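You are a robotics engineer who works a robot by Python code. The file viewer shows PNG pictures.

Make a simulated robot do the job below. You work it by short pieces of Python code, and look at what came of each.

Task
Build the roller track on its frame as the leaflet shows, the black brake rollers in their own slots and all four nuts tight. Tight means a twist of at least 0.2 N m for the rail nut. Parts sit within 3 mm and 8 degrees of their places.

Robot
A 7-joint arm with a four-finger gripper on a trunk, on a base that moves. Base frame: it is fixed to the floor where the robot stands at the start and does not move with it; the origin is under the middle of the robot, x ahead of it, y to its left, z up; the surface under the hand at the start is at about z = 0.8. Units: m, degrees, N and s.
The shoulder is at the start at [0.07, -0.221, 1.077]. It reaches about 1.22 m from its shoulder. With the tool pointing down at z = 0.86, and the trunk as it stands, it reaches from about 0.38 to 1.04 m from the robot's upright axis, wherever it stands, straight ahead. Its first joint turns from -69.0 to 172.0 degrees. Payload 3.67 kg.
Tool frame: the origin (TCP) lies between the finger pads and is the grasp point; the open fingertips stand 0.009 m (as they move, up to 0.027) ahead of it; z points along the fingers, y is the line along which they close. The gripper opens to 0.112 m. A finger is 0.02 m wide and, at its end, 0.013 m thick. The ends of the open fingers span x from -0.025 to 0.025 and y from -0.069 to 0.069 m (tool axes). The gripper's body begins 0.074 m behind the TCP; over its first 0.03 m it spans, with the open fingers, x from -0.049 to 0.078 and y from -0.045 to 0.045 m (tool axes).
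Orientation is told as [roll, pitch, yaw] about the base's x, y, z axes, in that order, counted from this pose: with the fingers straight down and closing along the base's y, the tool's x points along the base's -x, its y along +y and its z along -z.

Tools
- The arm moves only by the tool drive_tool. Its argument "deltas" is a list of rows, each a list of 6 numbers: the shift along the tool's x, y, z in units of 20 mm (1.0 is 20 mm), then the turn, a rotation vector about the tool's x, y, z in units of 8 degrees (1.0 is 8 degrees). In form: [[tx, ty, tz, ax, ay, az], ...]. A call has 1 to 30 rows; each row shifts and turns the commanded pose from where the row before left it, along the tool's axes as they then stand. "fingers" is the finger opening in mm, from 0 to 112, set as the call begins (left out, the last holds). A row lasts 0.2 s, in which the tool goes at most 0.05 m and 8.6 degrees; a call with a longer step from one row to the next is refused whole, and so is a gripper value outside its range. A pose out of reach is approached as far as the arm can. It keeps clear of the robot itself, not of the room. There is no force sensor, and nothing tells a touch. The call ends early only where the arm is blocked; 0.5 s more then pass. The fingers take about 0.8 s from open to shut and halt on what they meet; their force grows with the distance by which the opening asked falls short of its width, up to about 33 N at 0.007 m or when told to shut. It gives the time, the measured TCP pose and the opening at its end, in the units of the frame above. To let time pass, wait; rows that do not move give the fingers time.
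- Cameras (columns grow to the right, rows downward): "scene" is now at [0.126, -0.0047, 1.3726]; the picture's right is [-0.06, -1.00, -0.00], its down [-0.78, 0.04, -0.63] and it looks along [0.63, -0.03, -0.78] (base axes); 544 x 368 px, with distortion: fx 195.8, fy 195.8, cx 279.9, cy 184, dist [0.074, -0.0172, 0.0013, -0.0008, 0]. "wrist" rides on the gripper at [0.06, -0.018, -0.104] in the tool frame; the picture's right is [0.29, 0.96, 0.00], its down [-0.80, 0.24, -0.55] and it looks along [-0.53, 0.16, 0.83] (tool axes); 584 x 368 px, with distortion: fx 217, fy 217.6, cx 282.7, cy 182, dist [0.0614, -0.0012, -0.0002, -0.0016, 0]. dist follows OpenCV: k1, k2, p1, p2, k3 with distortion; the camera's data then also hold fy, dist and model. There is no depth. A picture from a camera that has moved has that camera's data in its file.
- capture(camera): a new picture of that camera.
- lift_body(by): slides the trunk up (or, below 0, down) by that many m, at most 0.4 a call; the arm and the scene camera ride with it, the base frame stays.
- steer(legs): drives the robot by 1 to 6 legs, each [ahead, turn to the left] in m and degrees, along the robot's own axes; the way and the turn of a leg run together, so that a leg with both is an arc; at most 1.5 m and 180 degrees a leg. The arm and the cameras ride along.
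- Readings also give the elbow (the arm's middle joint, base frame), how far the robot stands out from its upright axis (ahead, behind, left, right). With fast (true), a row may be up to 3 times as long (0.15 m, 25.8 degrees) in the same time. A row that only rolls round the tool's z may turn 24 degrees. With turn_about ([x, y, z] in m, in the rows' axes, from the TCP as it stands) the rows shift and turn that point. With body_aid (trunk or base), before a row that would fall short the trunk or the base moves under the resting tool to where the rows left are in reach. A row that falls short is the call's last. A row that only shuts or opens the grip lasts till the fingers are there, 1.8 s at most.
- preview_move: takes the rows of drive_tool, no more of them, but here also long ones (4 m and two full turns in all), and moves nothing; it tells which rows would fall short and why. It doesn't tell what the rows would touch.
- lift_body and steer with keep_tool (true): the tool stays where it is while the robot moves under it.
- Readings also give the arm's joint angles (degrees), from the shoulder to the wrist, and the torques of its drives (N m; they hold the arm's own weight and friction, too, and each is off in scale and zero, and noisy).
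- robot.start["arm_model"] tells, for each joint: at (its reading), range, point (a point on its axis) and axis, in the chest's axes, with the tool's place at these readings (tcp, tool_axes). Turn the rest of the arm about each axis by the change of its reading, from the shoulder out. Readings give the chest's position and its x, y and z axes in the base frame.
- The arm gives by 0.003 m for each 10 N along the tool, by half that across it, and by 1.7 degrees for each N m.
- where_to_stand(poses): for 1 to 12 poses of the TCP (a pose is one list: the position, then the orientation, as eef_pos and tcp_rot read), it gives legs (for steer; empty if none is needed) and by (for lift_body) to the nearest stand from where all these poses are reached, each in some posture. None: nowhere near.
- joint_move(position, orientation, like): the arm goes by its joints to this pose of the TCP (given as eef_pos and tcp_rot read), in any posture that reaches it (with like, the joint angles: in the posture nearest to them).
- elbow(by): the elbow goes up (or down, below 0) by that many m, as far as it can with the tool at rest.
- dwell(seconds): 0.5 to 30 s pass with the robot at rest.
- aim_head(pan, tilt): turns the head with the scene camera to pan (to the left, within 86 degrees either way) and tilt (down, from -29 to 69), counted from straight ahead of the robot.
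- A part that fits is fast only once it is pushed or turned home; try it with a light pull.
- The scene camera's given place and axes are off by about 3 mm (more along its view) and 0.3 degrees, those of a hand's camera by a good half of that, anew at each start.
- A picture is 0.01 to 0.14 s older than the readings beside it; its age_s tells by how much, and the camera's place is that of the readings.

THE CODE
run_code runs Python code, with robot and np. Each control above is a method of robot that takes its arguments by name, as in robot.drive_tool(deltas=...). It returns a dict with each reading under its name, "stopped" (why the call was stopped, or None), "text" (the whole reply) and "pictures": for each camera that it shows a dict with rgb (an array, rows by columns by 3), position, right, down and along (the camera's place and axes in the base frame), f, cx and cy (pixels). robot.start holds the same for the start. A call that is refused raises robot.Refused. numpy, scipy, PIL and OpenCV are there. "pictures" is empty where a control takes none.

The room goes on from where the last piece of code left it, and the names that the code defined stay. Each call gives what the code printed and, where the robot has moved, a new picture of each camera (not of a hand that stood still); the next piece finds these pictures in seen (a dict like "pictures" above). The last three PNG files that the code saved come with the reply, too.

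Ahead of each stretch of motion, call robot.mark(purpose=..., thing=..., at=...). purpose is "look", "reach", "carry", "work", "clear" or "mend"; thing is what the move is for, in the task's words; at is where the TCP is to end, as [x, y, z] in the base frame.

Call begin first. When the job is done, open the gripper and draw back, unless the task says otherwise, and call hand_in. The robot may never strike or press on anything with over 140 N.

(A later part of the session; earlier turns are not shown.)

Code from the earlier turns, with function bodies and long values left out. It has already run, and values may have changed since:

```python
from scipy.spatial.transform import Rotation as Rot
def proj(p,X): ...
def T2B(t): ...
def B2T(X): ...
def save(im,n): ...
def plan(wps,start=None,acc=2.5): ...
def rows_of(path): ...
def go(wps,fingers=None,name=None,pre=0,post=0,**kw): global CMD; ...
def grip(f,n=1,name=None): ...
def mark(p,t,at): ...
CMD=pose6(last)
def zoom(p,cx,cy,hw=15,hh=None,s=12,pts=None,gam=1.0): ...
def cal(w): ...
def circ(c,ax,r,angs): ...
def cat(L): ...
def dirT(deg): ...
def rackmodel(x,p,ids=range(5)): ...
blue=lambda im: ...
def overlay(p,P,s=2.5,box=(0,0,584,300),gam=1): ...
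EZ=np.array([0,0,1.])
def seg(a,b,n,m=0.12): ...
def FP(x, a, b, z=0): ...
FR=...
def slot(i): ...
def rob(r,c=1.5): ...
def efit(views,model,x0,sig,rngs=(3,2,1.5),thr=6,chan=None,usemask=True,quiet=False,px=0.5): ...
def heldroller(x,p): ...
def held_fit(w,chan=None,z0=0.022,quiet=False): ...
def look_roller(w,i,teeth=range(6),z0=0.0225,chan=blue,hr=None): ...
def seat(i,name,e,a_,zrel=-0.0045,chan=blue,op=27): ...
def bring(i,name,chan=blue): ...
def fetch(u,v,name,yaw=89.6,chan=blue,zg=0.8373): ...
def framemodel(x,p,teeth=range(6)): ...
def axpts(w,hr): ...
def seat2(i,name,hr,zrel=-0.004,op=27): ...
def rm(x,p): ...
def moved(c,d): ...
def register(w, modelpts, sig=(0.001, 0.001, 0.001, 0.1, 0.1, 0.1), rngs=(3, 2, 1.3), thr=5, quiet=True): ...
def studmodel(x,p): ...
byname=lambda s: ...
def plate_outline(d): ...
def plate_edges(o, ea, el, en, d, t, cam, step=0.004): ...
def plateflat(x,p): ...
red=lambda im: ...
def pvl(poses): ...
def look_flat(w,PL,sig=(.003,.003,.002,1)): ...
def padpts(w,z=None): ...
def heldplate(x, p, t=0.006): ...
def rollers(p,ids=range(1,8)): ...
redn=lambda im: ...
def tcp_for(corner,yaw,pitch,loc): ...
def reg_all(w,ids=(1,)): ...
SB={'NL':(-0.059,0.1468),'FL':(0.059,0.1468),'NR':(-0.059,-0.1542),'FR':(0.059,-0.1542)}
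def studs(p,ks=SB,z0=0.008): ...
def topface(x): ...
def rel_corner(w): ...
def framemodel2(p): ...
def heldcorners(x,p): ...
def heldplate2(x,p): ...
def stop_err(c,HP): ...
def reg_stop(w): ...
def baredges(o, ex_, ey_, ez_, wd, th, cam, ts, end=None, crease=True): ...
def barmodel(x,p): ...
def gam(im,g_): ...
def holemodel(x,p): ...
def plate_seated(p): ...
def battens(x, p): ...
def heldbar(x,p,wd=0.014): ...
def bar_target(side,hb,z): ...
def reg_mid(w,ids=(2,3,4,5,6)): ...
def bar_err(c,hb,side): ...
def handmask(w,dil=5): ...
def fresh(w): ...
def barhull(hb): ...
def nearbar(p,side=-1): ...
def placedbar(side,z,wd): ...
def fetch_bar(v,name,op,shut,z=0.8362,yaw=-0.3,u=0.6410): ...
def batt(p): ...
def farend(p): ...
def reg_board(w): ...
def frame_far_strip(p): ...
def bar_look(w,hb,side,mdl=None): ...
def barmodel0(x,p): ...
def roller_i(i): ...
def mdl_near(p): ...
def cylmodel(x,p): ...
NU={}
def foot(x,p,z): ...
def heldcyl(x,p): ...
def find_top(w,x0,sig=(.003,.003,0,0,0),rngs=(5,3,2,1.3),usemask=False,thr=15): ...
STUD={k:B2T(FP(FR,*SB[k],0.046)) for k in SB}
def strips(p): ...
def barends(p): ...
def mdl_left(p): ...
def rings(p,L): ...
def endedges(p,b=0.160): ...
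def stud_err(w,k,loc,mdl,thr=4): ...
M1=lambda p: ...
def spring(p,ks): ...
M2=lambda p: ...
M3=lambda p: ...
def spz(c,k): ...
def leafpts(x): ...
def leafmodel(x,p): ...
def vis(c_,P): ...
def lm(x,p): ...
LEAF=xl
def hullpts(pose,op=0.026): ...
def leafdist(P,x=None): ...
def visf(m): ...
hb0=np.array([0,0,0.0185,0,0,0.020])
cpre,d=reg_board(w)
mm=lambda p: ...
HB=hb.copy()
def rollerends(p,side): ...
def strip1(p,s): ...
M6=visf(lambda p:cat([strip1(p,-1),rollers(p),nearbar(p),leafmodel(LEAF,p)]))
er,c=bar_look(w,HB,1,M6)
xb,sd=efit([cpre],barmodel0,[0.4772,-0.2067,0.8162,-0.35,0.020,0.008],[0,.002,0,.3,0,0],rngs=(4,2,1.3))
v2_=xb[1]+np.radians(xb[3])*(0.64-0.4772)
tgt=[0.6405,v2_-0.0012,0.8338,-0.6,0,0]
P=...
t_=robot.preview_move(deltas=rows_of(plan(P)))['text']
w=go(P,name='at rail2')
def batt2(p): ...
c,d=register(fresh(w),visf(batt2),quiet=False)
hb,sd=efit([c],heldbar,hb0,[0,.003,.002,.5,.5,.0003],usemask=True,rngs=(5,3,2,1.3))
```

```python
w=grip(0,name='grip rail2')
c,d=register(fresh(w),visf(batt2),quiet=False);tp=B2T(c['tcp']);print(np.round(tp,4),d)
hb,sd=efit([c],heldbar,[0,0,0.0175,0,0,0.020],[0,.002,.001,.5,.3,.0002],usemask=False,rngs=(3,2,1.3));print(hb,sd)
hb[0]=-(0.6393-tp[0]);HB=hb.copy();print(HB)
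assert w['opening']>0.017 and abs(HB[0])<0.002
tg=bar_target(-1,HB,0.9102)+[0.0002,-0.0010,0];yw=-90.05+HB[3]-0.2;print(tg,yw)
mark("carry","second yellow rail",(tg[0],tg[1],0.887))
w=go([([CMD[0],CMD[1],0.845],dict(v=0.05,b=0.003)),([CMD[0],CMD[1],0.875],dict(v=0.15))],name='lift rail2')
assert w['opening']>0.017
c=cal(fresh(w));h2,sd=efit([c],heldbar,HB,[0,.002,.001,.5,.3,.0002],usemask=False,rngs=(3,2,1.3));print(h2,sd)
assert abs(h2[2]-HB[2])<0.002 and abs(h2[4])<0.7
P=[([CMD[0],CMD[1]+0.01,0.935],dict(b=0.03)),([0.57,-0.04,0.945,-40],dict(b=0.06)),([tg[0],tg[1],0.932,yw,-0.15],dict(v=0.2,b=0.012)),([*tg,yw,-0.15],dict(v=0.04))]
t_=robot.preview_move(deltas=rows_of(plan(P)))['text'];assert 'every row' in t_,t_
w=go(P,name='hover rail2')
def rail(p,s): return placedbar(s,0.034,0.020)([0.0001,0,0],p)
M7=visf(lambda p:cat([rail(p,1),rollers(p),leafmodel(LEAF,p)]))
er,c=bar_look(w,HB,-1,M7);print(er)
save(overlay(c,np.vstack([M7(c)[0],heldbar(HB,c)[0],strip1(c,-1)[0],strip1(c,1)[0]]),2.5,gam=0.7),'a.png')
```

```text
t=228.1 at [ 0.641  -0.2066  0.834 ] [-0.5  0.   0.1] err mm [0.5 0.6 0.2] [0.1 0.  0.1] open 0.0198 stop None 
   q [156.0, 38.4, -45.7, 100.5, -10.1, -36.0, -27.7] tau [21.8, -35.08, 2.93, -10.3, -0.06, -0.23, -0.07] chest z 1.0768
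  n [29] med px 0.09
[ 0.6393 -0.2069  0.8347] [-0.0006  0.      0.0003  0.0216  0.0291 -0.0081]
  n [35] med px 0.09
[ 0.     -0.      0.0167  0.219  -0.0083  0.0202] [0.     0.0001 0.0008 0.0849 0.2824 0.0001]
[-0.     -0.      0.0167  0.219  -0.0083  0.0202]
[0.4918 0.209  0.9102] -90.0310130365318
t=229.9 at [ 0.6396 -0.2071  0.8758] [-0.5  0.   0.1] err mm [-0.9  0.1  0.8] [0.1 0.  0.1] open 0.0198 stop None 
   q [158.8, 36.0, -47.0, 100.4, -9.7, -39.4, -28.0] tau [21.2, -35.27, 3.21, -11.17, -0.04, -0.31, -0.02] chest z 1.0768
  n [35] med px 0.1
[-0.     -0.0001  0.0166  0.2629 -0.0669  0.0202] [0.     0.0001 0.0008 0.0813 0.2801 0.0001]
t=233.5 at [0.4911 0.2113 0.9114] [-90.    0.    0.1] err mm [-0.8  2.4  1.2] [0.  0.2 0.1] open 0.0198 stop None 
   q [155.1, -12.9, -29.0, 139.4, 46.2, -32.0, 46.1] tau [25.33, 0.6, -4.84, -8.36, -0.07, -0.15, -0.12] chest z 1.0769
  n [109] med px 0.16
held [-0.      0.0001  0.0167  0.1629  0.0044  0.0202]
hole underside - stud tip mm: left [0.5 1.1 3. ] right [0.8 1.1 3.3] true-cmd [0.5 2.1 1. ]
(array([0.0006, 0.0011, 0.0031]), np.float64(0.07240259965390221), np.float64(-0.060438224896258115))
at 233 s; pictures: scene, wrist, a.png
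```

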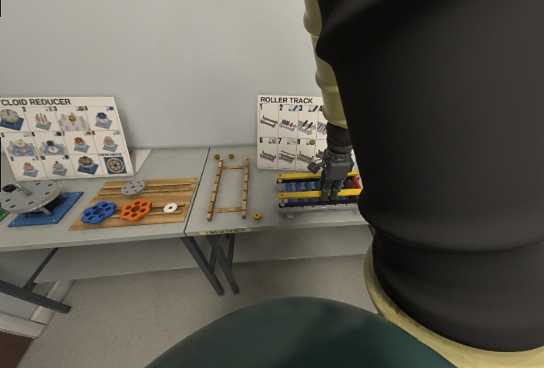

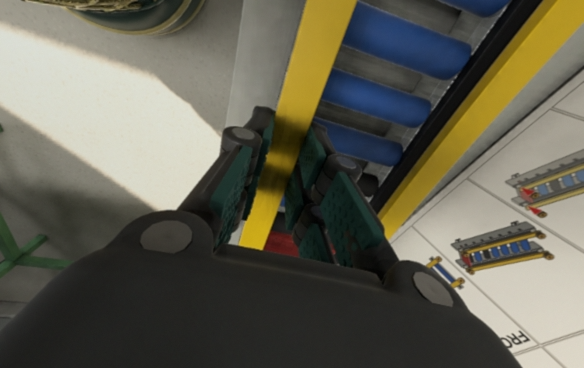

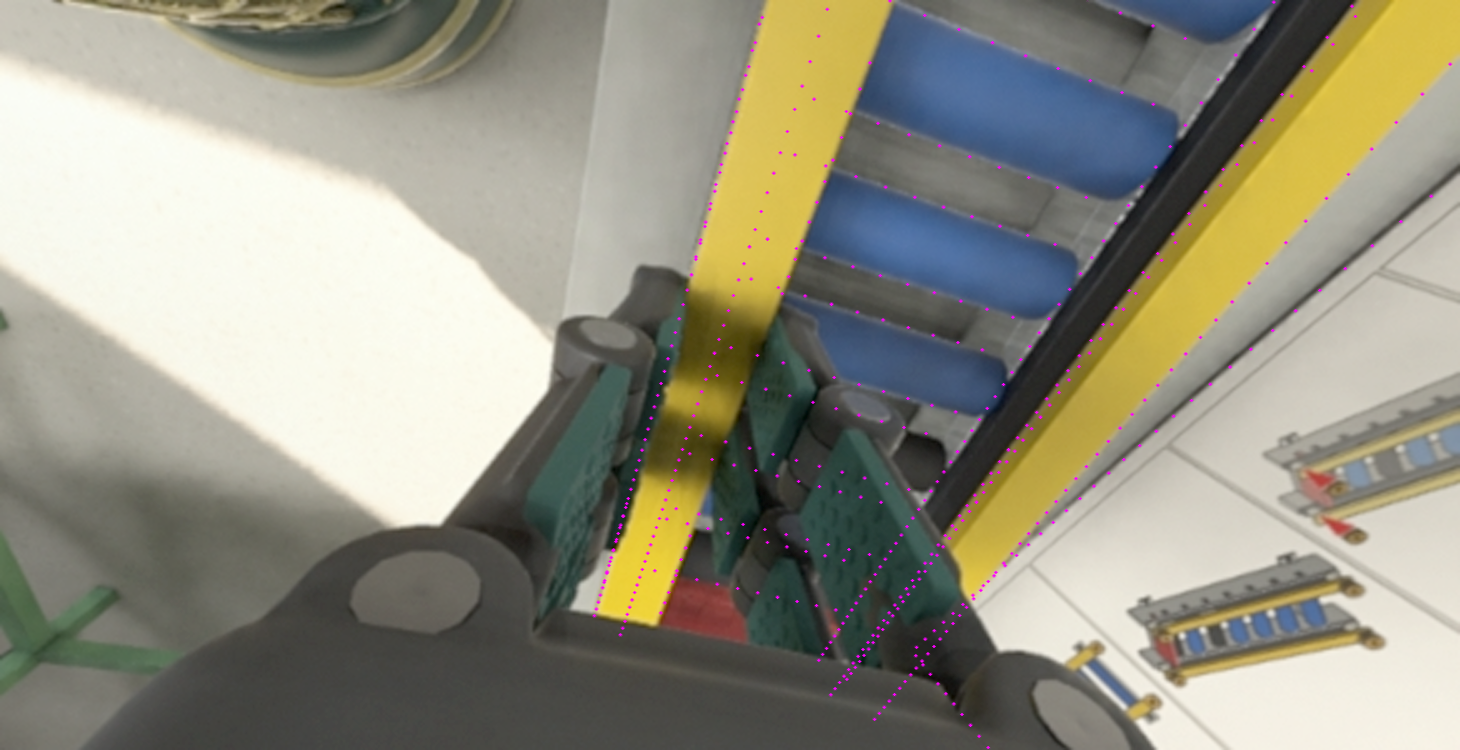

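```python
def inner_far(p):
    return seg(FP(FR,0.059+0.0003-0.00695,-0.12,0.0),FP(FR,0.059+0.0003-0.00695,0.15,0.0),50,0.0)
M8=visf(lambda p:cat([rail(p,1),rollers(p),inner_far(p)]))
er,c=bar_look(w,HB,-1,M8);print(er)
w=go([([CMD[0]-0.0005,CMD[1]-0.0009,0.9090,CMD[3]-0.06,-0.15],dict(v=0.02))],name='hover rail2b')
er,c=bar_look(w,HB,-1,M7);print(er)
er,c=bar_look(w,HB,-1,M8);print(er)
save(zoom(c,295,60,55,55,8,proj(c,np.vstack([strip1(c,-1)[0],nearbar(c)[0]])),gam=0.8),'a.png')
```

```text
n [102] med px 0.21
held [-0.      0.      0.0167  0.1629  0.0048  0.0202]
hole underside - stud tip mm: left [0.4 1.1 3.1] right [0.4 1.1 3.3] true-cmd [0.2 2.2 1. ]
(array([0.0004, 0.0011, 0.0032]), np.float64(0.016728905844119544), np.float64(-0.03231766502293998))
t=234.1 at [0.4899 0.2082 0.9106] [-90.    0.    0.1] err mm [-1.4  0.2  1.6] [0.1 0.2 0.1] open 0.0198 stop None 
   q [155.0, -12.6, -29.1, 139.6, 46.2, -31.7, 45.8] tau [25.24, -0.27, -4.55, -8.21, -0.1, -0.32, -0.05] chest z 1.0774
  n [109] med px 0.19
held [-0.      0.0001  0.0169  0.1737 -0.0019  0.0201]
hole underside - stud tip mm: left [-0.9 -1.2  1.8] right [-0.3 -1.2  1.9] true-cmd [-0.3  0.7  0.9]
(array([-0.0006, -0.0012,  0.0019]), np.float64(0.11798248624195252), np.float64(-0.005672469923361017))
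  n [106] med px 0.34
held [-0.      0.0001  0.0169  0.1771 -0.0008  0.0201]
hole underside - stud tip mm: left [-1.2 -1.2  2.4] right [-0.9 -1.2  2.1] true-cmd [-0.7  0.6  1.3]
(array([-0.0011, -0.0012,  0.0022]), np.float64(0.07099471502164517), np.float64(0.04995909987423762))
at 234 s; pictures: scene, wrist, a.png
```

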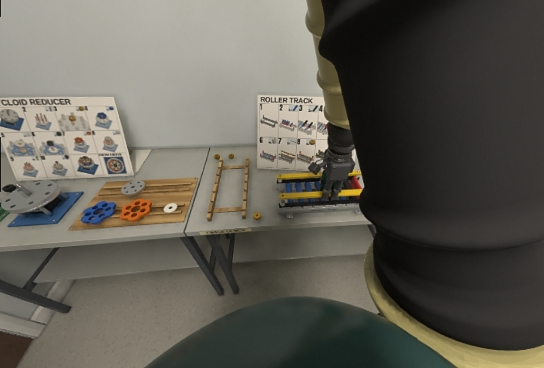

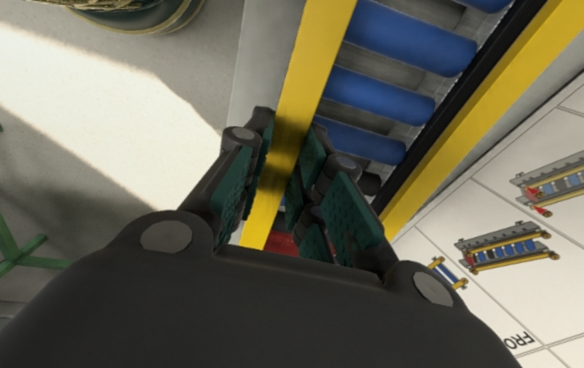

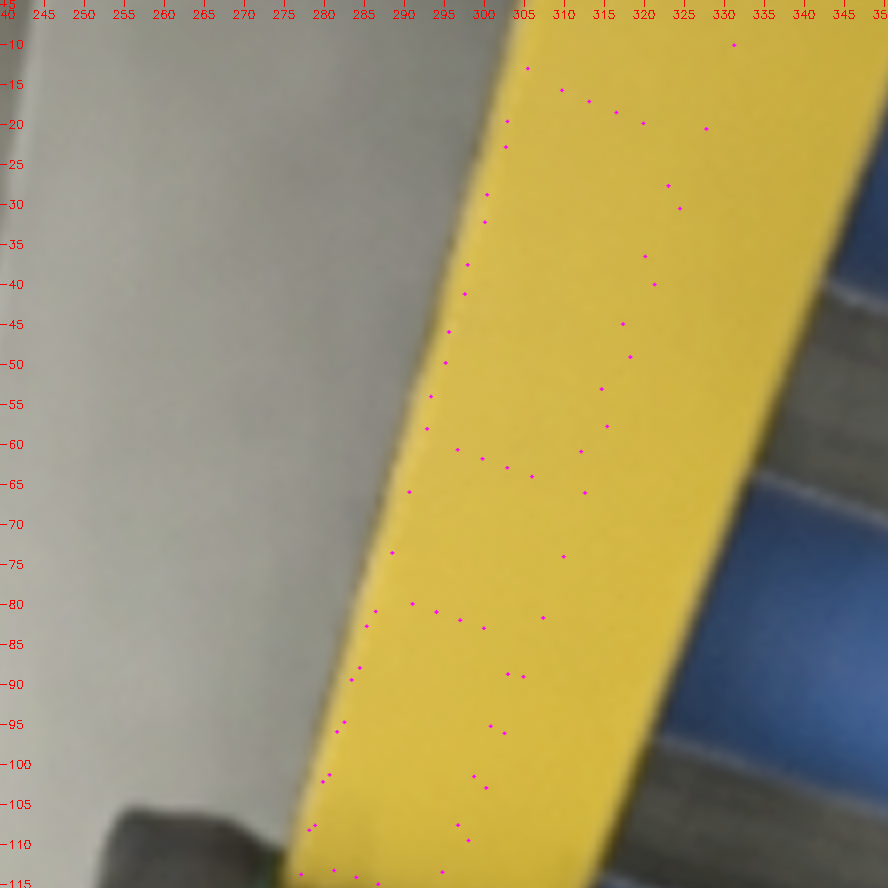

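```python
w=go([([CMD[0]+0.0004,CMD[1]+0.00055,0.9083,CMD[3]-0.04,-0.15],dict(v=0.02))],name='hover rail2c')
er,c=bar_look(w,HB,-1,M7);print(er)
er,c=bar_look(w,HB,-1,M8);print(er)
```

```text
t=234.9 at [0.4907 0.2089 0.909 ] [-89.9  -0.1   0.1] err mm [-1.1  0.3  0.7] [0.2 0.  0.1] open 0.0198 stop None 
   q [154.9, -12.6, -29.0, 139.5, 46.2, -31.7, 45.9] tau [24.83, 0.46, -4.81, -8.04, -0.02, -0.17, -0.08] chest z 1.0774
  n [111] med px 0.18
held [-0.      0.0001  0.0167  0.1768  0.0006  0.0202]
hole underside - stud tip mm: left [ 0.3 -0.1  1. ] right [ 0.8 -0.1  1.2] true-cmd [0.5 1.3 0.9]
(array([ 0.0006, -0.0001,  0.0011]), np.float64(0.10831325612212714), np.float64(-0.045359272409623556))
  n [104] med px 0.3
held [-0.      0.0001  0.0167  0.1827 -0.0054  0.0202]
hole underside - stud tip mm: left [ 0.1 -0.   1.3] right [ 0.4 -0.   1.3] true-cmd [0.2 1.3 1.1]
(array([ 0.0003, -0.    ,  0.0013]), np.float64(0.059028534939806136), np.float64(-0.002874008128773012))
at 235 s; pictures: scene, wrist
```

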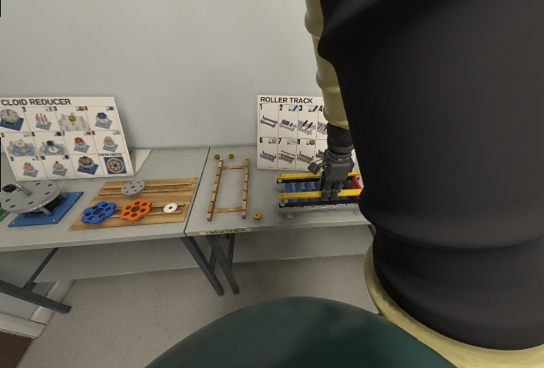

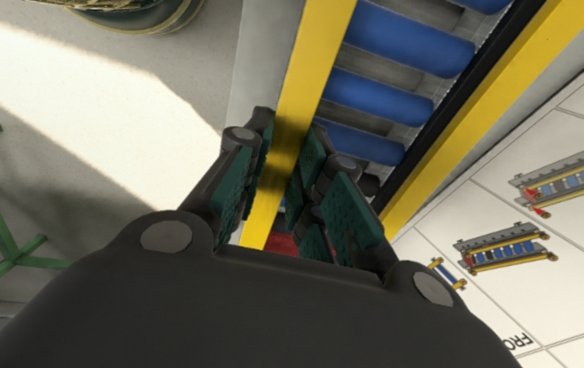

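```python
w=go([([CMD[0]-0.0001,CMD[1],0.9020],dict(v=0.015))],name='rail2 on')
er,c=bar_look(w,HB,-1,M8);print(er)
```

```text
t=235.8 at [0.4902 0.2076 0.9037] [-90.1   0.    0.1] err mm [-1.4 -1.   1.7] [0.  0.2 0.1] open 0.0198 stop None 
   q [154.4, -11.9, -28.6, 139.7, 46.8, -30.5, 45.5] tau [25.35, -0.1, -5.03, -7.62, -0.29, -0.32, -0.17] chest z 1.0774
  n [107] med px 0.38
held [-0.      0.0001  0.0168  0.2017 -0.0091  0.0201]
hole underside - stud tip mm: left [-0.1 -0.4 -4.9] right [-1.  -0.4 -5.2] true-cmd [-0.5  0.9  1. ]
(array([-0.0005, -0.0004, -0.0051]), np.float64(-0.16977709641731017), np.float64(0.05584699807222356))
at 236 s; pictures: scene, wrist
```

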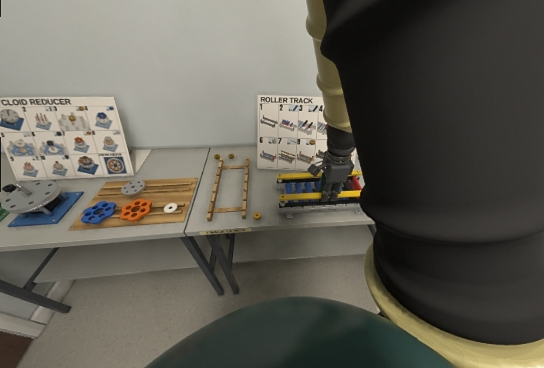

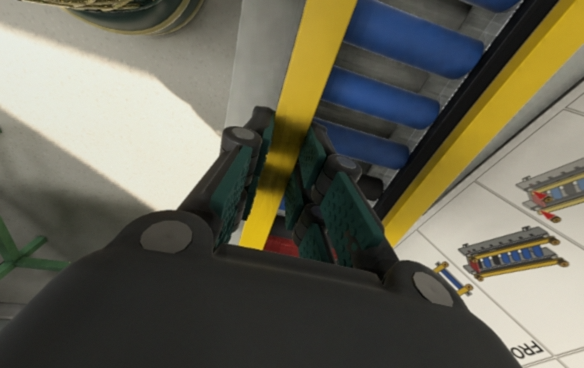

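```python
w=go([([CMD[0]+0.0002,CMD[1]+0.0002,0.8870],dict(v=0.04))],name='rail2 down')
er,c=bar_look(w,HB,-1,M8);print(er)
assert er[0][2]<-0.017
mark("clear","second yellow rail",CMD)
w=grip(38,name='rail2 open')
c,d=register(fresh(w),M8)
print(efit([c],placedbar(-1,0.034,0.020),[0,0,0],[.001,.002,.1],rngs=(3,2,1.3)))
# joint 7 range at each stud
for k in STUD:
    for yw in(-170,-150,0,90,120,150):
        pass
```

```text
t=236.9 at [0.492  0.2093 0.8893] [-90.   -0.1   0.1] err mm [0.2 0.5 2.3] [0.1 0.  0.1] open 0.0198 stop None 
   q [153.1, -10.4, -27.5, 139.7, 47.9, -28.2, 44.7] tau [25.29, -2.04, -4.16, -7.99, -0.02, -0.31, -0.02] chest z 1.0774
  n [89] med px 0.35
held [-0.      0.0001  0.0168  0.2337 -0.0244  0.0201]
hole underside - stud tip mm: left [  1.    0.3 -21. ] right [  1.3   0.3 -19.9] true-cmd [0.9 1.6 0.6]
(array([ 0.0011,  0.0003, -0.0204]), np.float64(0.05390016130068984), np.float64(-0.2077457900737106))
t=237.4 at [0.4924 0.209  0.8898] [-90.1   0.    0.1] err mm [0.6 0.2 2.8] [0.  0.2 0.1] open 0.0383 stop None 
   q [153.1, -10.3, -27.6, 139.6, 47.9, -28.3, 44.7] tau [25.86, -1.1, -4.22, -7.28, -0.12, -0.24, -0.12] chest z 1.0774
  n [67] med px 0.11
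(array([ 0.001 , -0.0003, -0.0395]), array([0.0001, 0.0005, 0.0454]))
at 237 s; pictures: scene, wrist
```

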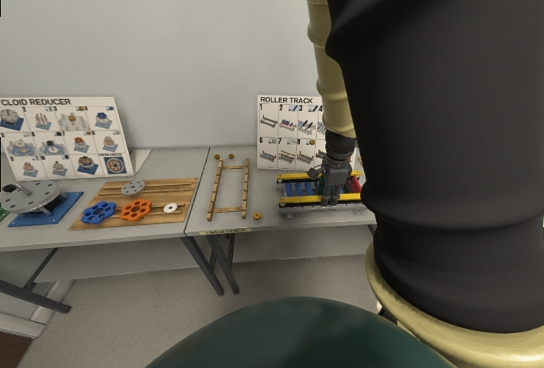

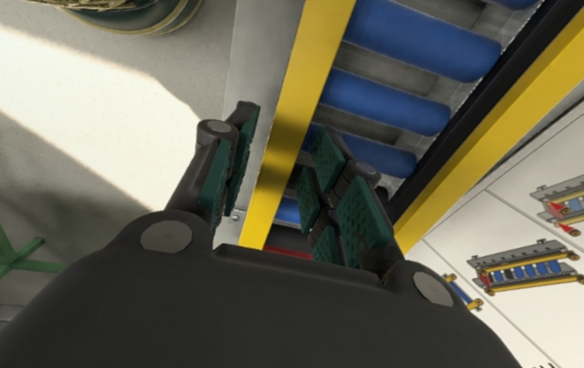

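```python
n=NU['n1'];hv=[n[0]+0.0005,n[1]-0.001,0.857,90,0,0]
P=[([CMD[0],CMD[1],0.937],dict(v=0.15,b=0.015)),([0.485,0.36,0.937,35,0,0],dict(b=0.06)),([hv[0],hv[1],0.91,90,0,0],dict(b=0.03)),(hv,dict(v=0.12))]
pth=plan(P);print(len(pth));print(np.round(pth[::2],3))
print(robot.preview_move(deltas=rows_of(pth))['text'])
base=[[CMD[0],CMD[1],0.937,-90,0,0],[0.485,0.36,0.937,35,0,0],[hv[0],hv[1],0.857,90,0,0],[0.49,0.40,0.93,130,0,0]]
for y0 in (160,170,180):
    pvl(base+[[0.4922,0.358,0.91,y0,0,0]])
for y1 in (-150,-160,-170):
    pvl(base+[[0.4922,0.358,0.91,160,0,0],[0.4922,0.358,0.91,60,0,0],[0.4922,0.358,0.91,-50,0,0],[0.4922,0.358,0.91,y1,0,0]]) if False else None
    pvl([[CMD[0],CMD[1],0.937,-90,0,0],[0.4922,0.358,0.91,-90,0,0],[0.4922,0.358,0.91,y1,0,0]])
```

```text
28
[[  0.492   0.209   0.887 -90.131  -0.15    0.   ]
 [  0.492   0.209   0.928 -90.     -0.15    0.   ]
 [  0.491   0.227   0.937 -75.114  -0.132   0.   ]
 [  0.49    0.246   0.937 -59.189  -0.113   0.   ]
 [  0.489   0.265   0.937 -43.263  -0.094   0.   ]
 [  0.488   0.285   0.937 -27.337  -0.075   0.   ]
 [  0.488   0.304   0.937 -11.411  -0.056   0.   ]
 [  0.487   0.323   0.937   4.515  -0.037   0.   ]
 [  0.486   0.342   0.937  20.441  -0.017   0.   ]
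 [  0.485   0.363   0.935  36.367  -0.002   0.   ]
 [  0.483   0.388   0.929  52.293   0.      0.   ]
 [  0.481   0.414   0.921  68.219   0.      0.   ]
 [  0.479   0.44    0.913  84.145   0.      0.   ]
 [  0.478   0.449   0.869  90.      0.      0.   ]]
every row is in reach
every row is in reach
every row is in reach
every row is in reach
every row is in reach
every row is in reach
every row is in reach
at 237 s; pictures: scene, wrist
```

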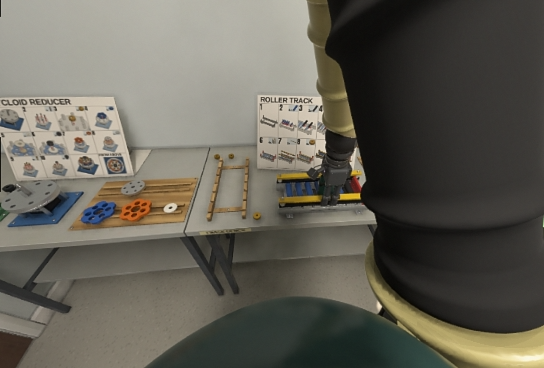

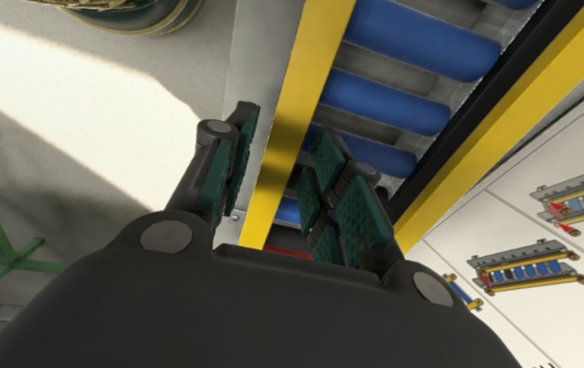

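```python
mark("reach","first brass nut",(hv[0],hv[1],0.831))
w=go(P,name='above n1')
c=cal(fresh(w));x0=c['R'].T@(T2B(NU['n1'][:3])-c['tcp']);print(x0)
x=find_top(w,[*x0,0.0129,0.0032]);VN1=[c]
```

```text
t=243.3 at [0.4782 0.4498 0.8593] [89.9  0.   0. ] err mm [-0.1  0.3  2.3] [-0.1  0.   0. ] open 0.0383 stop None 
   q [151.7, 0.5, 13.1, 132.8, -19.1, -20.7, -40.3] tau [27.47, 3.68, 2.85, -8.1, -0.01, -0.27, 0.02] chest z 1.0774
[-0.0004  0.0008  0.0452]
  n [17] med px 0.13
in tool [-0.0005 -0.0001  0.0452  0.0129  0.0032] [0.0001 0.0002 0.    ]
at 243 s; pictures: scene, wrist, a.png
```

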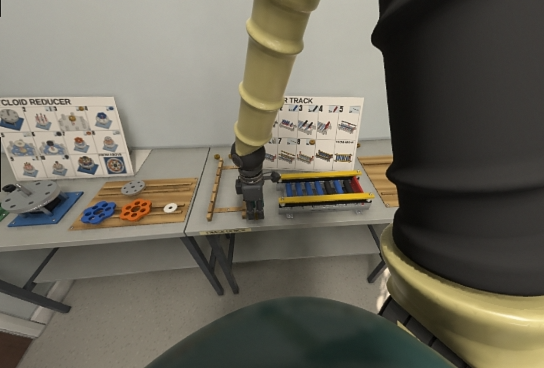

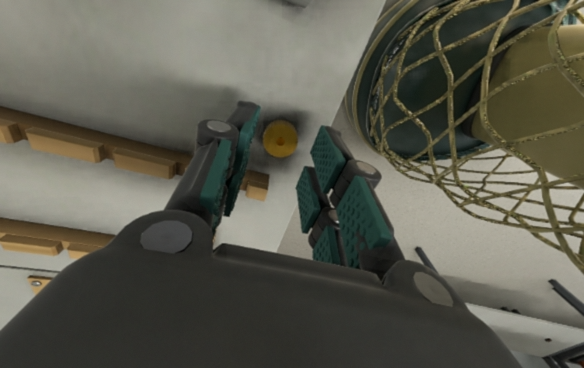

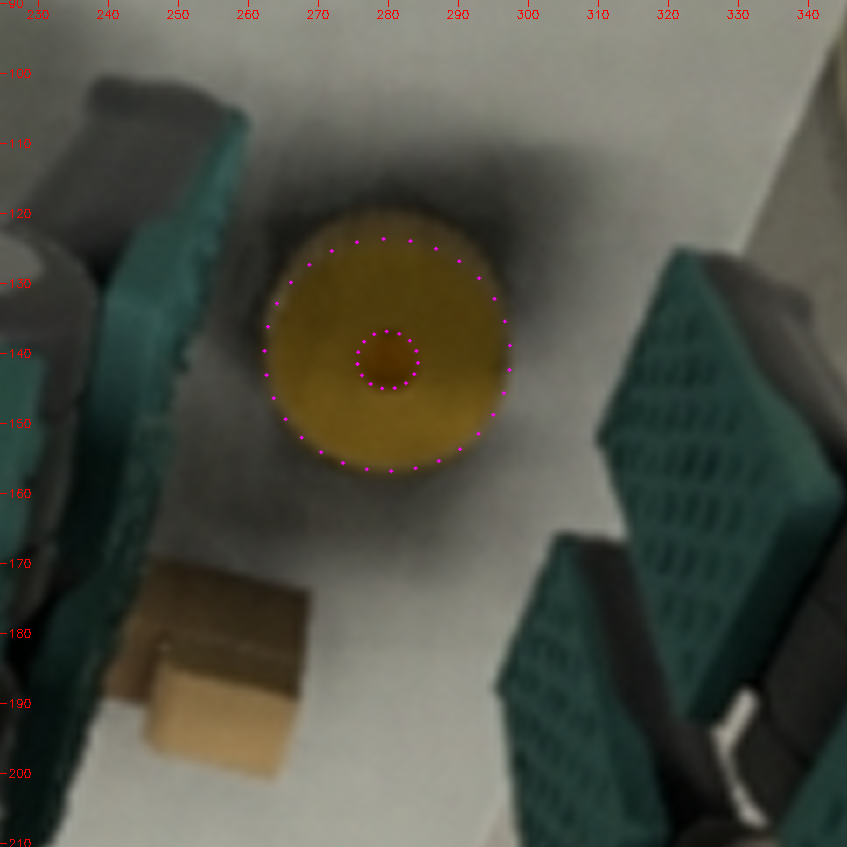

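```python
w=go([([CMD[0],CMD[1]+0.0002,0.8292],dict(v=0.05))],name='at n1')
def gold(im): return im[...,0]-im[...,2]
def nutmodel(x,p):
    c_=p['tcp']+p['R']@x[:3];ax=p['R']@[0,0,-1.]
    P,T_=circ(c_,ax,x[3],np.arange(0,360,8));d=p['position']-c_;d=d-ax*(d@ax);d/=np.linalg.norm(d);k=((P-c_)@d)/x[3]
    P2,T2=circ(c_-ax*x[5],ax,x[3],np.arange(0,360,8))
    return cat([(P[k<0.05],T_[k<0.05]),(P2[k>0.35],T2[k>0.35]),circ(c_,ax,x[4],np.arange(0,360,15))])
def find_nut(w,x0,sig=(.003,.003,0,0,0,0),fn='a.png',usemask=False):
    c=cal(fresh(w));x,sd=efit([c],nutmodel,x0,sig,rngs=(4,2,1.3),thr=3,usemask=usemask);print('nut in tool',x,sd)
    save(zoom(c,282,152,40,40,10,proj(c,nutmodel(x,c)[0]),gam=0.7),fn);return x,c
x,c=find_nut(w,[0,0,0.0172,0.0129,0.0032,0.012],(.003,.003,0,.0003,.0002,.002));VN1.append(c)
```

```text
t=244.4 at [0.4785 0.4499 0.8315] [90.3  0.   0.1] err mm [0.2 0.2 2.3] [0.3 0.  0.1] open 0.0383 stop None 
   q [148.4, -0.8, 12.3, 132.6, -19.8, -17.3, -40.2] tau [30.09, 3.74, 2.41, -7.19, 0.0, -0.21, -0.09] chest z 1.0774
  n [64] med px 0.07
nut in tool [-0.001   0.0012  0.0172  0.0128  0.0032  0.01  ] [0.0001 0.0001 0.     0.0001 0.0001 0.0005]
at 244 s; pictures: scene, wrist, a.png
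```

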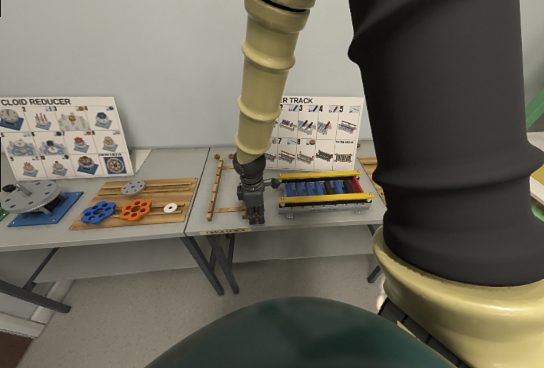

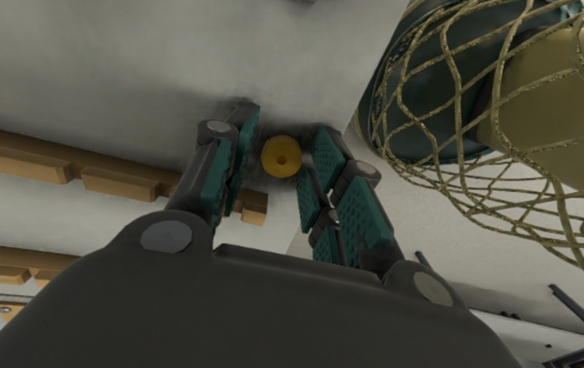

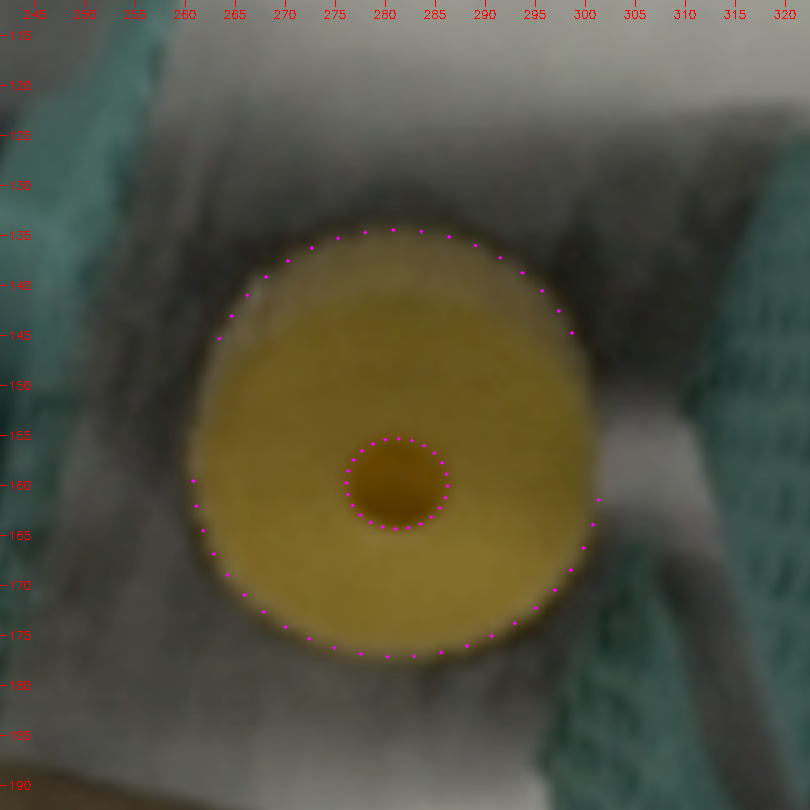

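```python
w=grip(14,name='grip n1')
x,c=find_nut(w,[0,0,0.0172,0.0128,0.0032,0.0102],(.003,.003,0,0,0,0),usemask=True)
```

```text
t=245.0 at [0.478  0.4501 0.8315] [89.8  0.   0. ] err mm [-0.3  0.5  2.3] [-0.2  0.   0. ] open 0.0234 stop None 
   q [148.4, -0.9, 12.3, 132.6, -19.5, -17.2, -39.9] tau [29.24, 3.87, 2.49, -7.21, -0.13, -0.3, -0.09] chest z 1.0774
  n [37] med px 0.12
nut in tool [-0.0009  0.0001  0.0172  0.0128  0.0032  0.0102] [0.0001 0.0001 0.     0.     0.     0.    ]
at 245 s; pictures: scene, wrist, a.png
```

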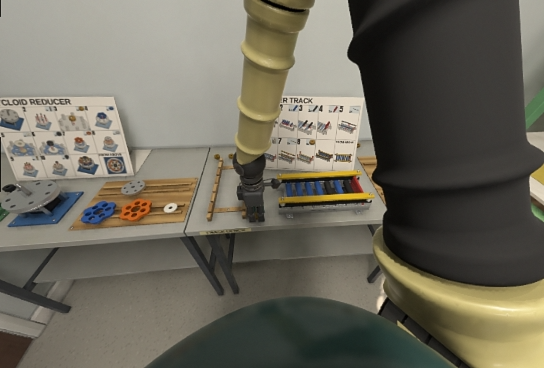

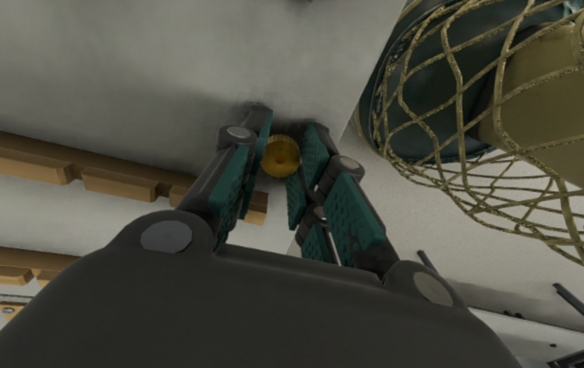

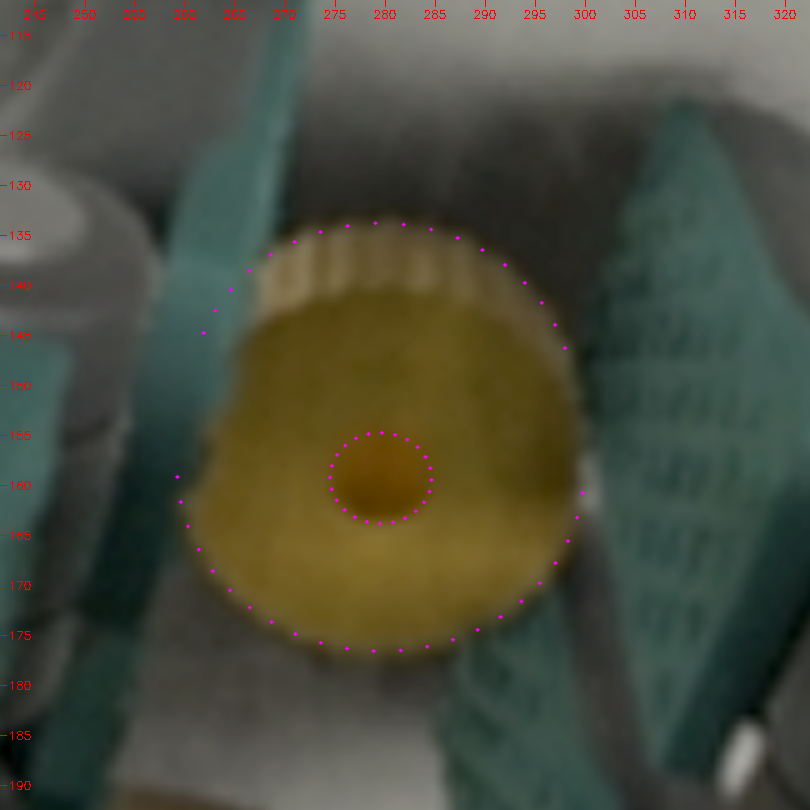

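```python
LOC=[-0.0008,0.0001,0.0338]
hv=[0.4930,0.3592,0.9182,200,0,0]
P=[([CMD[0],CMD[1],0.85],dict(v=0.1,b=0.004)),([CMD[0]+0.002,CMD[1]-0.005,0.932,125],dict(b=0.03)),([hv[0],hv[1],0.932,200],dict(v=0.2,b=0.008)),(hv,dict(v=0.04))]
pth=plan(P);print(np.round(pth[::2,:4],3))
t_=robot.preview_move(deltas=rows_of(pth))['text'];assert 'every row' in t_,t_
mark("carry","first brass nut",(hv[0],hv[1],0.914))
w=go(P,name='hover n1')
def railm(p,s,ends=True):
    return baredges(FP(FR,s*0.059+0.0002,-0.0037,0.034),dirT(90+FR[3]),dirT(180+FR[3]),EZ,0.020,0.008,p['position'],np.linspace(-0.158,0.158,80),end=[(0.1625,1),(-0.1625,-1)] if ends else None,crease=False)
def nuthull(loc): 
    a=np.radians(np.arange(0,360,30));return [(loc[0]+0.0135*np.cos(t),loc[1]+0.0135*np.sin(t),z) for t in a for z in(loc[2]-0.0168,loc[2]-0.005)]
M9=visf(lambda p:cat([railm(p,1),railm(p,-1),rollers(p,(1,2,3,4))]))
def nut_err(w,k,loc,mdl,thr=5,pic=True):
    v=fresh(w);v['held']=nuthull(loc);c,d=register(v,mdl,quiet=False,thr=thr)
    e=B2T(c['tcp']+c['R']@np.array(loc))-STUD[k];ax=B2T(c['R']@[0,0,-1.])
    print('nut bottom - stud tip mm',np.round(e*1000,1),'lean',np.round(np.degrees(ax[:2]),2),'true-cmd',np.round((B2T(c['tcp'])-CMD[:3])*1000,1))
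    if pic: save(overlay(c,mdl(c)[0],2.5,gam=0.8),'b.png')
    return e,c
x,c=find_nut(w,[-0.0009,0,0.0172,0.0128,0.0032,0.0102],(.003,.003,0,0,0,0),usemask=True)
e,c=nut_err(w,'NL',LOC,M9)
```

```text
[[  0.478   0.45    0.829  90.   ]
 [  0.478   0.449   0.856  92.634]
 [  0.479   0.447   0.891 107.444]
 [  0.48    0.445   0.926 122.756]
 [  0.482   0.43    0.932 138.069]
 [  0.485   0.412   0.932 153.381]
 [  0.488   0.395   0.932 168.693]
 [  0.49    0.377   0.932 184.006]
 [  0.493   0.362   0.932 197.941]
 [  0.493   0.359   0.918 200.   ]]
t=249.2 at [0.4924 0.3602 0.9201] [-160.2   -0.1   -0.5] err mm [-0.6  1.   1.9] [-0.2 -0.1 -0.5] open 0.0227 stop None 
   q [155.0, 34.3, 20.5, 135.5, -59.1, -46.4, -123.6] tau [24.85, -12.56, 10.79, -8.12, -0.1, -0.15, -0.13] chest z 1.0771
  n [42] med px 0.14
nut in tool [-0.0009  0.      0.0172  0.0128  0.0032  0.0102] [0.0001 0.0001 0.     0.     0.     0.    ]
  n [134] med px 0.16
nut bottom - stud tip mm [-1.1 -0.6  2.2] lean [ 0.22 -0.45] true-cmd [-1.   0.7  1.1]
at 249 s; pictures: scene, wrist, a.png, b.png
```

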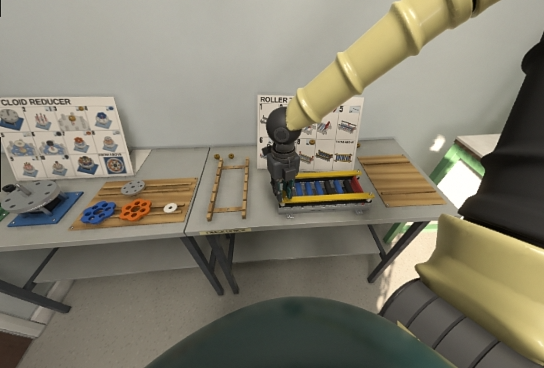

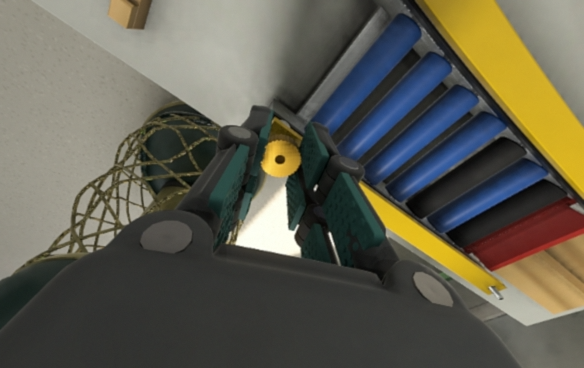

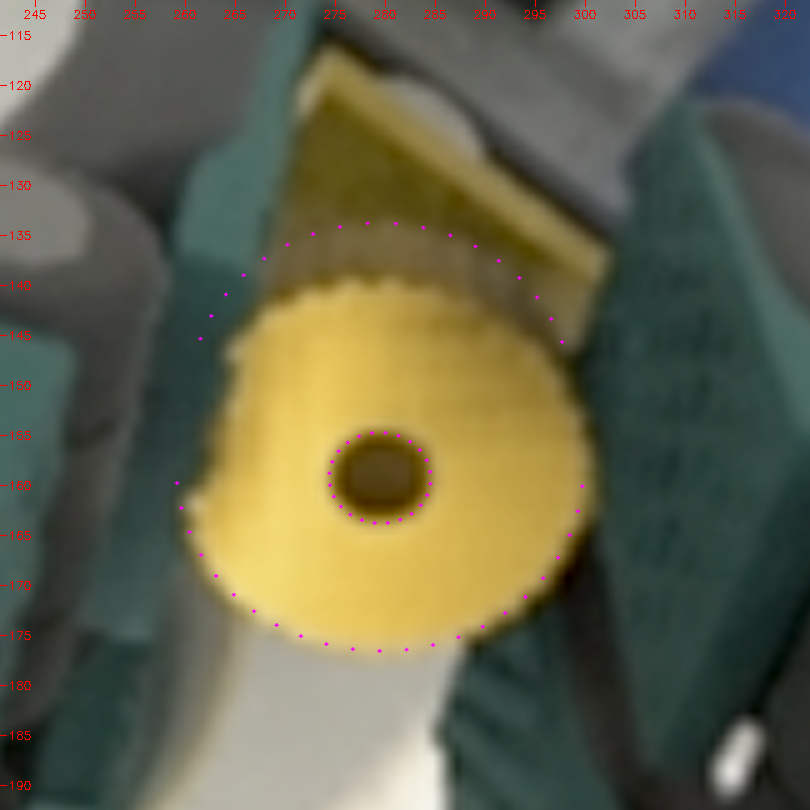

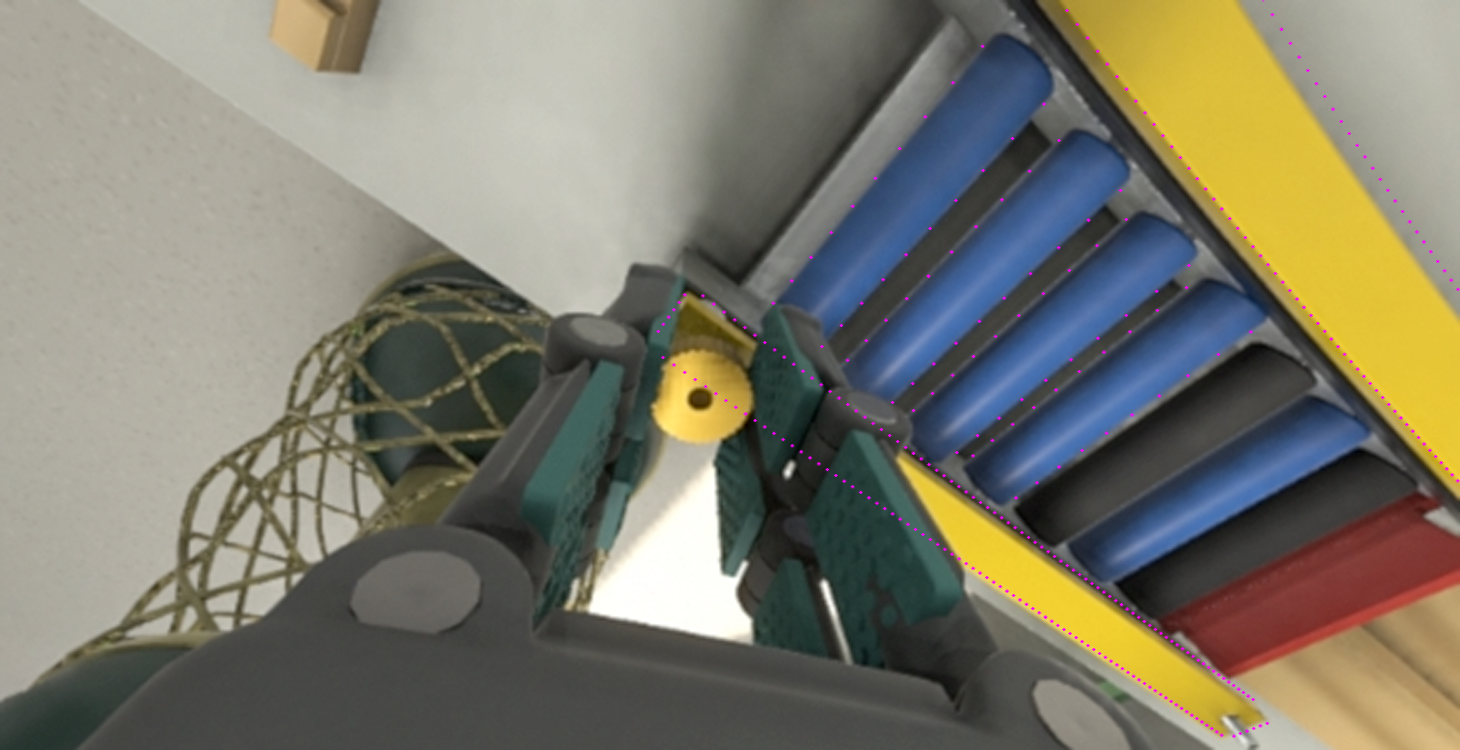

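```python
v=fresh(w);v['held']=nuthull(LOC)
def yel(im): return (im[...,0]+im[...,1])/2-im[...,2]
c0=cal(v)
M10=visf(lambda p:cat([railm(p,1),railm(p,-1)]))
def register2(w,modelpts,d0=np.zeros(6),sig=(.003,.003,.002,.3,.3,.3),rngs=(3,2,1.3),thr=5,chan=None):
    c=cal(w);base=modelpts(c)
    def m(d,p):
        P,Tn=base[:2];Rr=Rot.from_rotvec(np.radians(d[3:6])).as_matrix();t=T2B(d[:3])-T2B([0,0,0])
        return (P-c['tcp']-t)@Rr+c['tcp'],Tn@Rr
    d,sd=efit([c],m,d0,sig,rngs=rngs,thr=thr,chan=chan)
    return moved(c,d),d,sd
c1,d1,sd=register2(v,M10,rngs=(14,6,3),thr=10,chan=yel);print(d1,sd)
c2,d2,sd=register2(v,M9,d0=d1);print(d2,sd)
save(overlay(c2,M9(c2)[0],2.5,(0,0,584,340),gam=0.8),'b.png')
print(np.round((B2T(c2['tcp']+c2['R']@np.array(LOC))-STUD['NL'])*1000,1))
```

```text
n [108] med px 0.11
[ 0.0013 -0.005   0.0005  0.2646 -0.1447  0.1679] [0.0003 0.0011 0.0004 0.1121 0.2239 0.0297]
  n [177] med px 0.12
[ 0.002  -0.0012  0.0004  0.0607  0.2146 -0.0001] [0.0002 0.0001 0.0005 0.1152 0.1444 0.0357]
[1.5 0.1 3.4]
at 249 s; pictures: b.png
```

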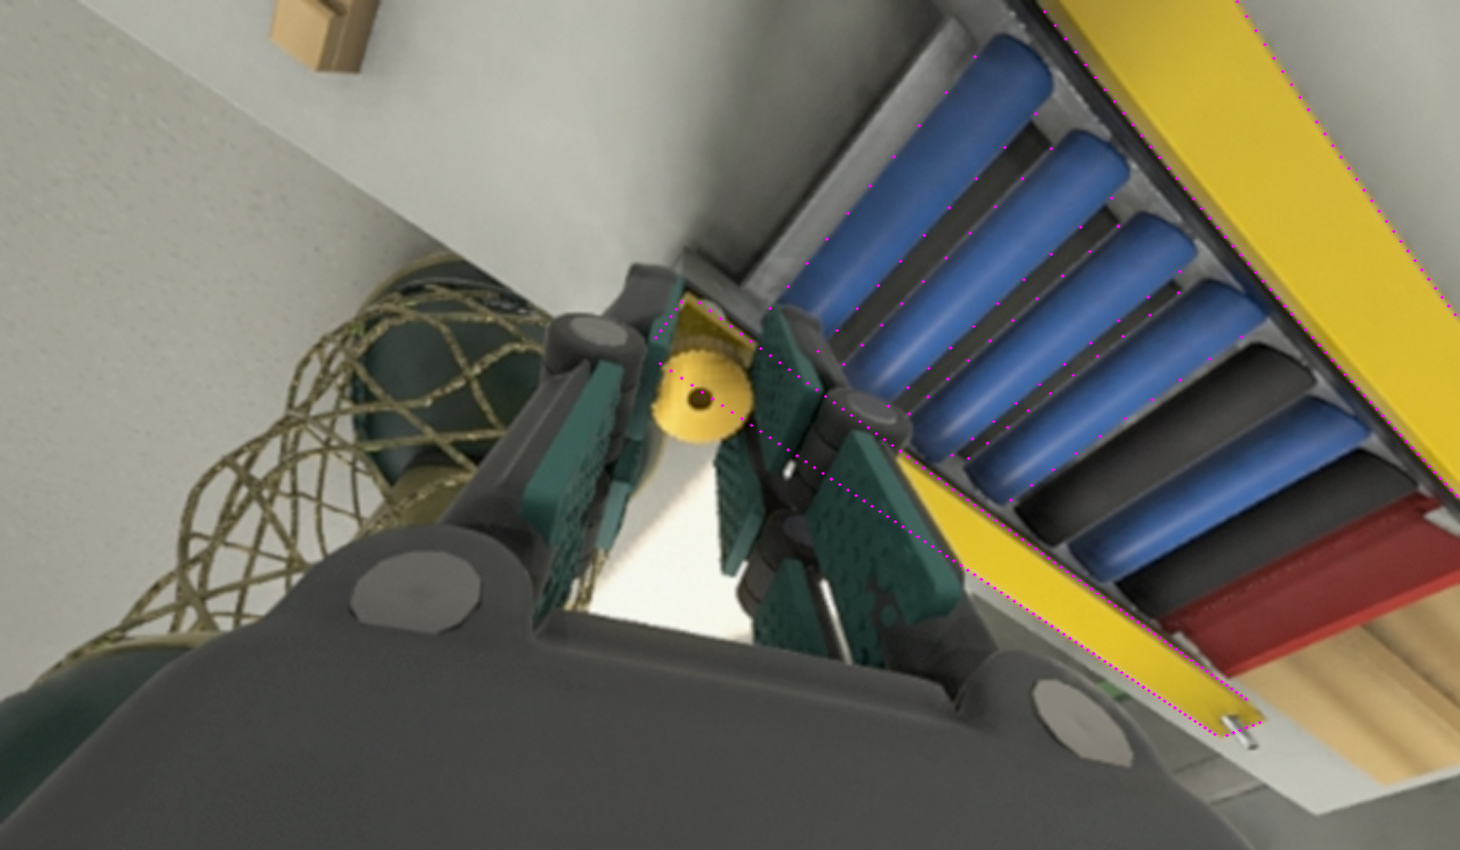

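```python
def spbot(p,k): return circ(FP(FR,*SB[k],0.008),EZ,0.008,np.arange(0,360,10))
def nut_err(w,k,loc,mdl=None,d0=None,pic=True):
    mdl=mdl or M9
    v=fresh(w);v['held']=nuthull(loc)
    if d0 is None:
        c1,d0,sd=register2(v,M10,sig=(.003,.001,.002,.3,.3,.3),rngs=(14,6,3),thr=10,chan=yel)
    c,d,sd=register2(v,mdl,d0=d0)
    e=B2T(c['tcp']+c['R']@np.array(loc))-STUD[k];ax=B2T(c['R']@[0,0,-1.])
    print('nut bottom - stud tip mm',np.round(e*1000,1),'lean',np.round(np.degrees(ax[:2]),2),'true-cmd',np.round((B2T(c['tcp'])-CMD[:3])*1000,1),'d',np.round(d[:3]*1000,1),np.round(d[3:],2))
    if pic:
        save(overlay(c,mdl(c)[0],2.5,(0,0,584,340),gam=0.8),'b.png')
        save(zoom(c,282,145,42,42,10,proj(c,np.vstack([mdl(c)[0],spbot(c,k)[0],nutmodel(np.array([loc[0],loc[1],loc[2]-0.0166,0.0128,0.0032,0.0102]),c)[0]])),gam=0.7),'a.png')
    return e,c
w=go([([CMD[0]-0.0010,CMD[1],0.9165,200,0,0.3],dict(v=0.02))],name='hover n1b')
e,c=nut_err(w,'NL',LOC)
```

```text
t=249.9 at [0.4932 0.3598 0.9186] [-159.7    0.2    0.1] err mm [1.2 0.6 2.1] [ 0.3  0.2 -0.2] open 0.0227 stop None 
   q [154.9, 33.8, 20.4, 135.7, -59.8, -46.1, -123.4] tau [25.67, -12.72, 10.76, -8.3, 0.02, -0.29, -0.08] chest z 1.0762
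  n [108] med px 0.09
  n [171] med px 0.1
nut bottom - stud tip mm [ 1.2 -0.7  1.7] lean [0.1  0.08] true-cmd [2.3 0.9 2.3] d [ 0.5 -0.6 -0.1] [0.12 0.31 0.  ]
at 250 s; pictures: scene, wrist, b.png, a.png
```

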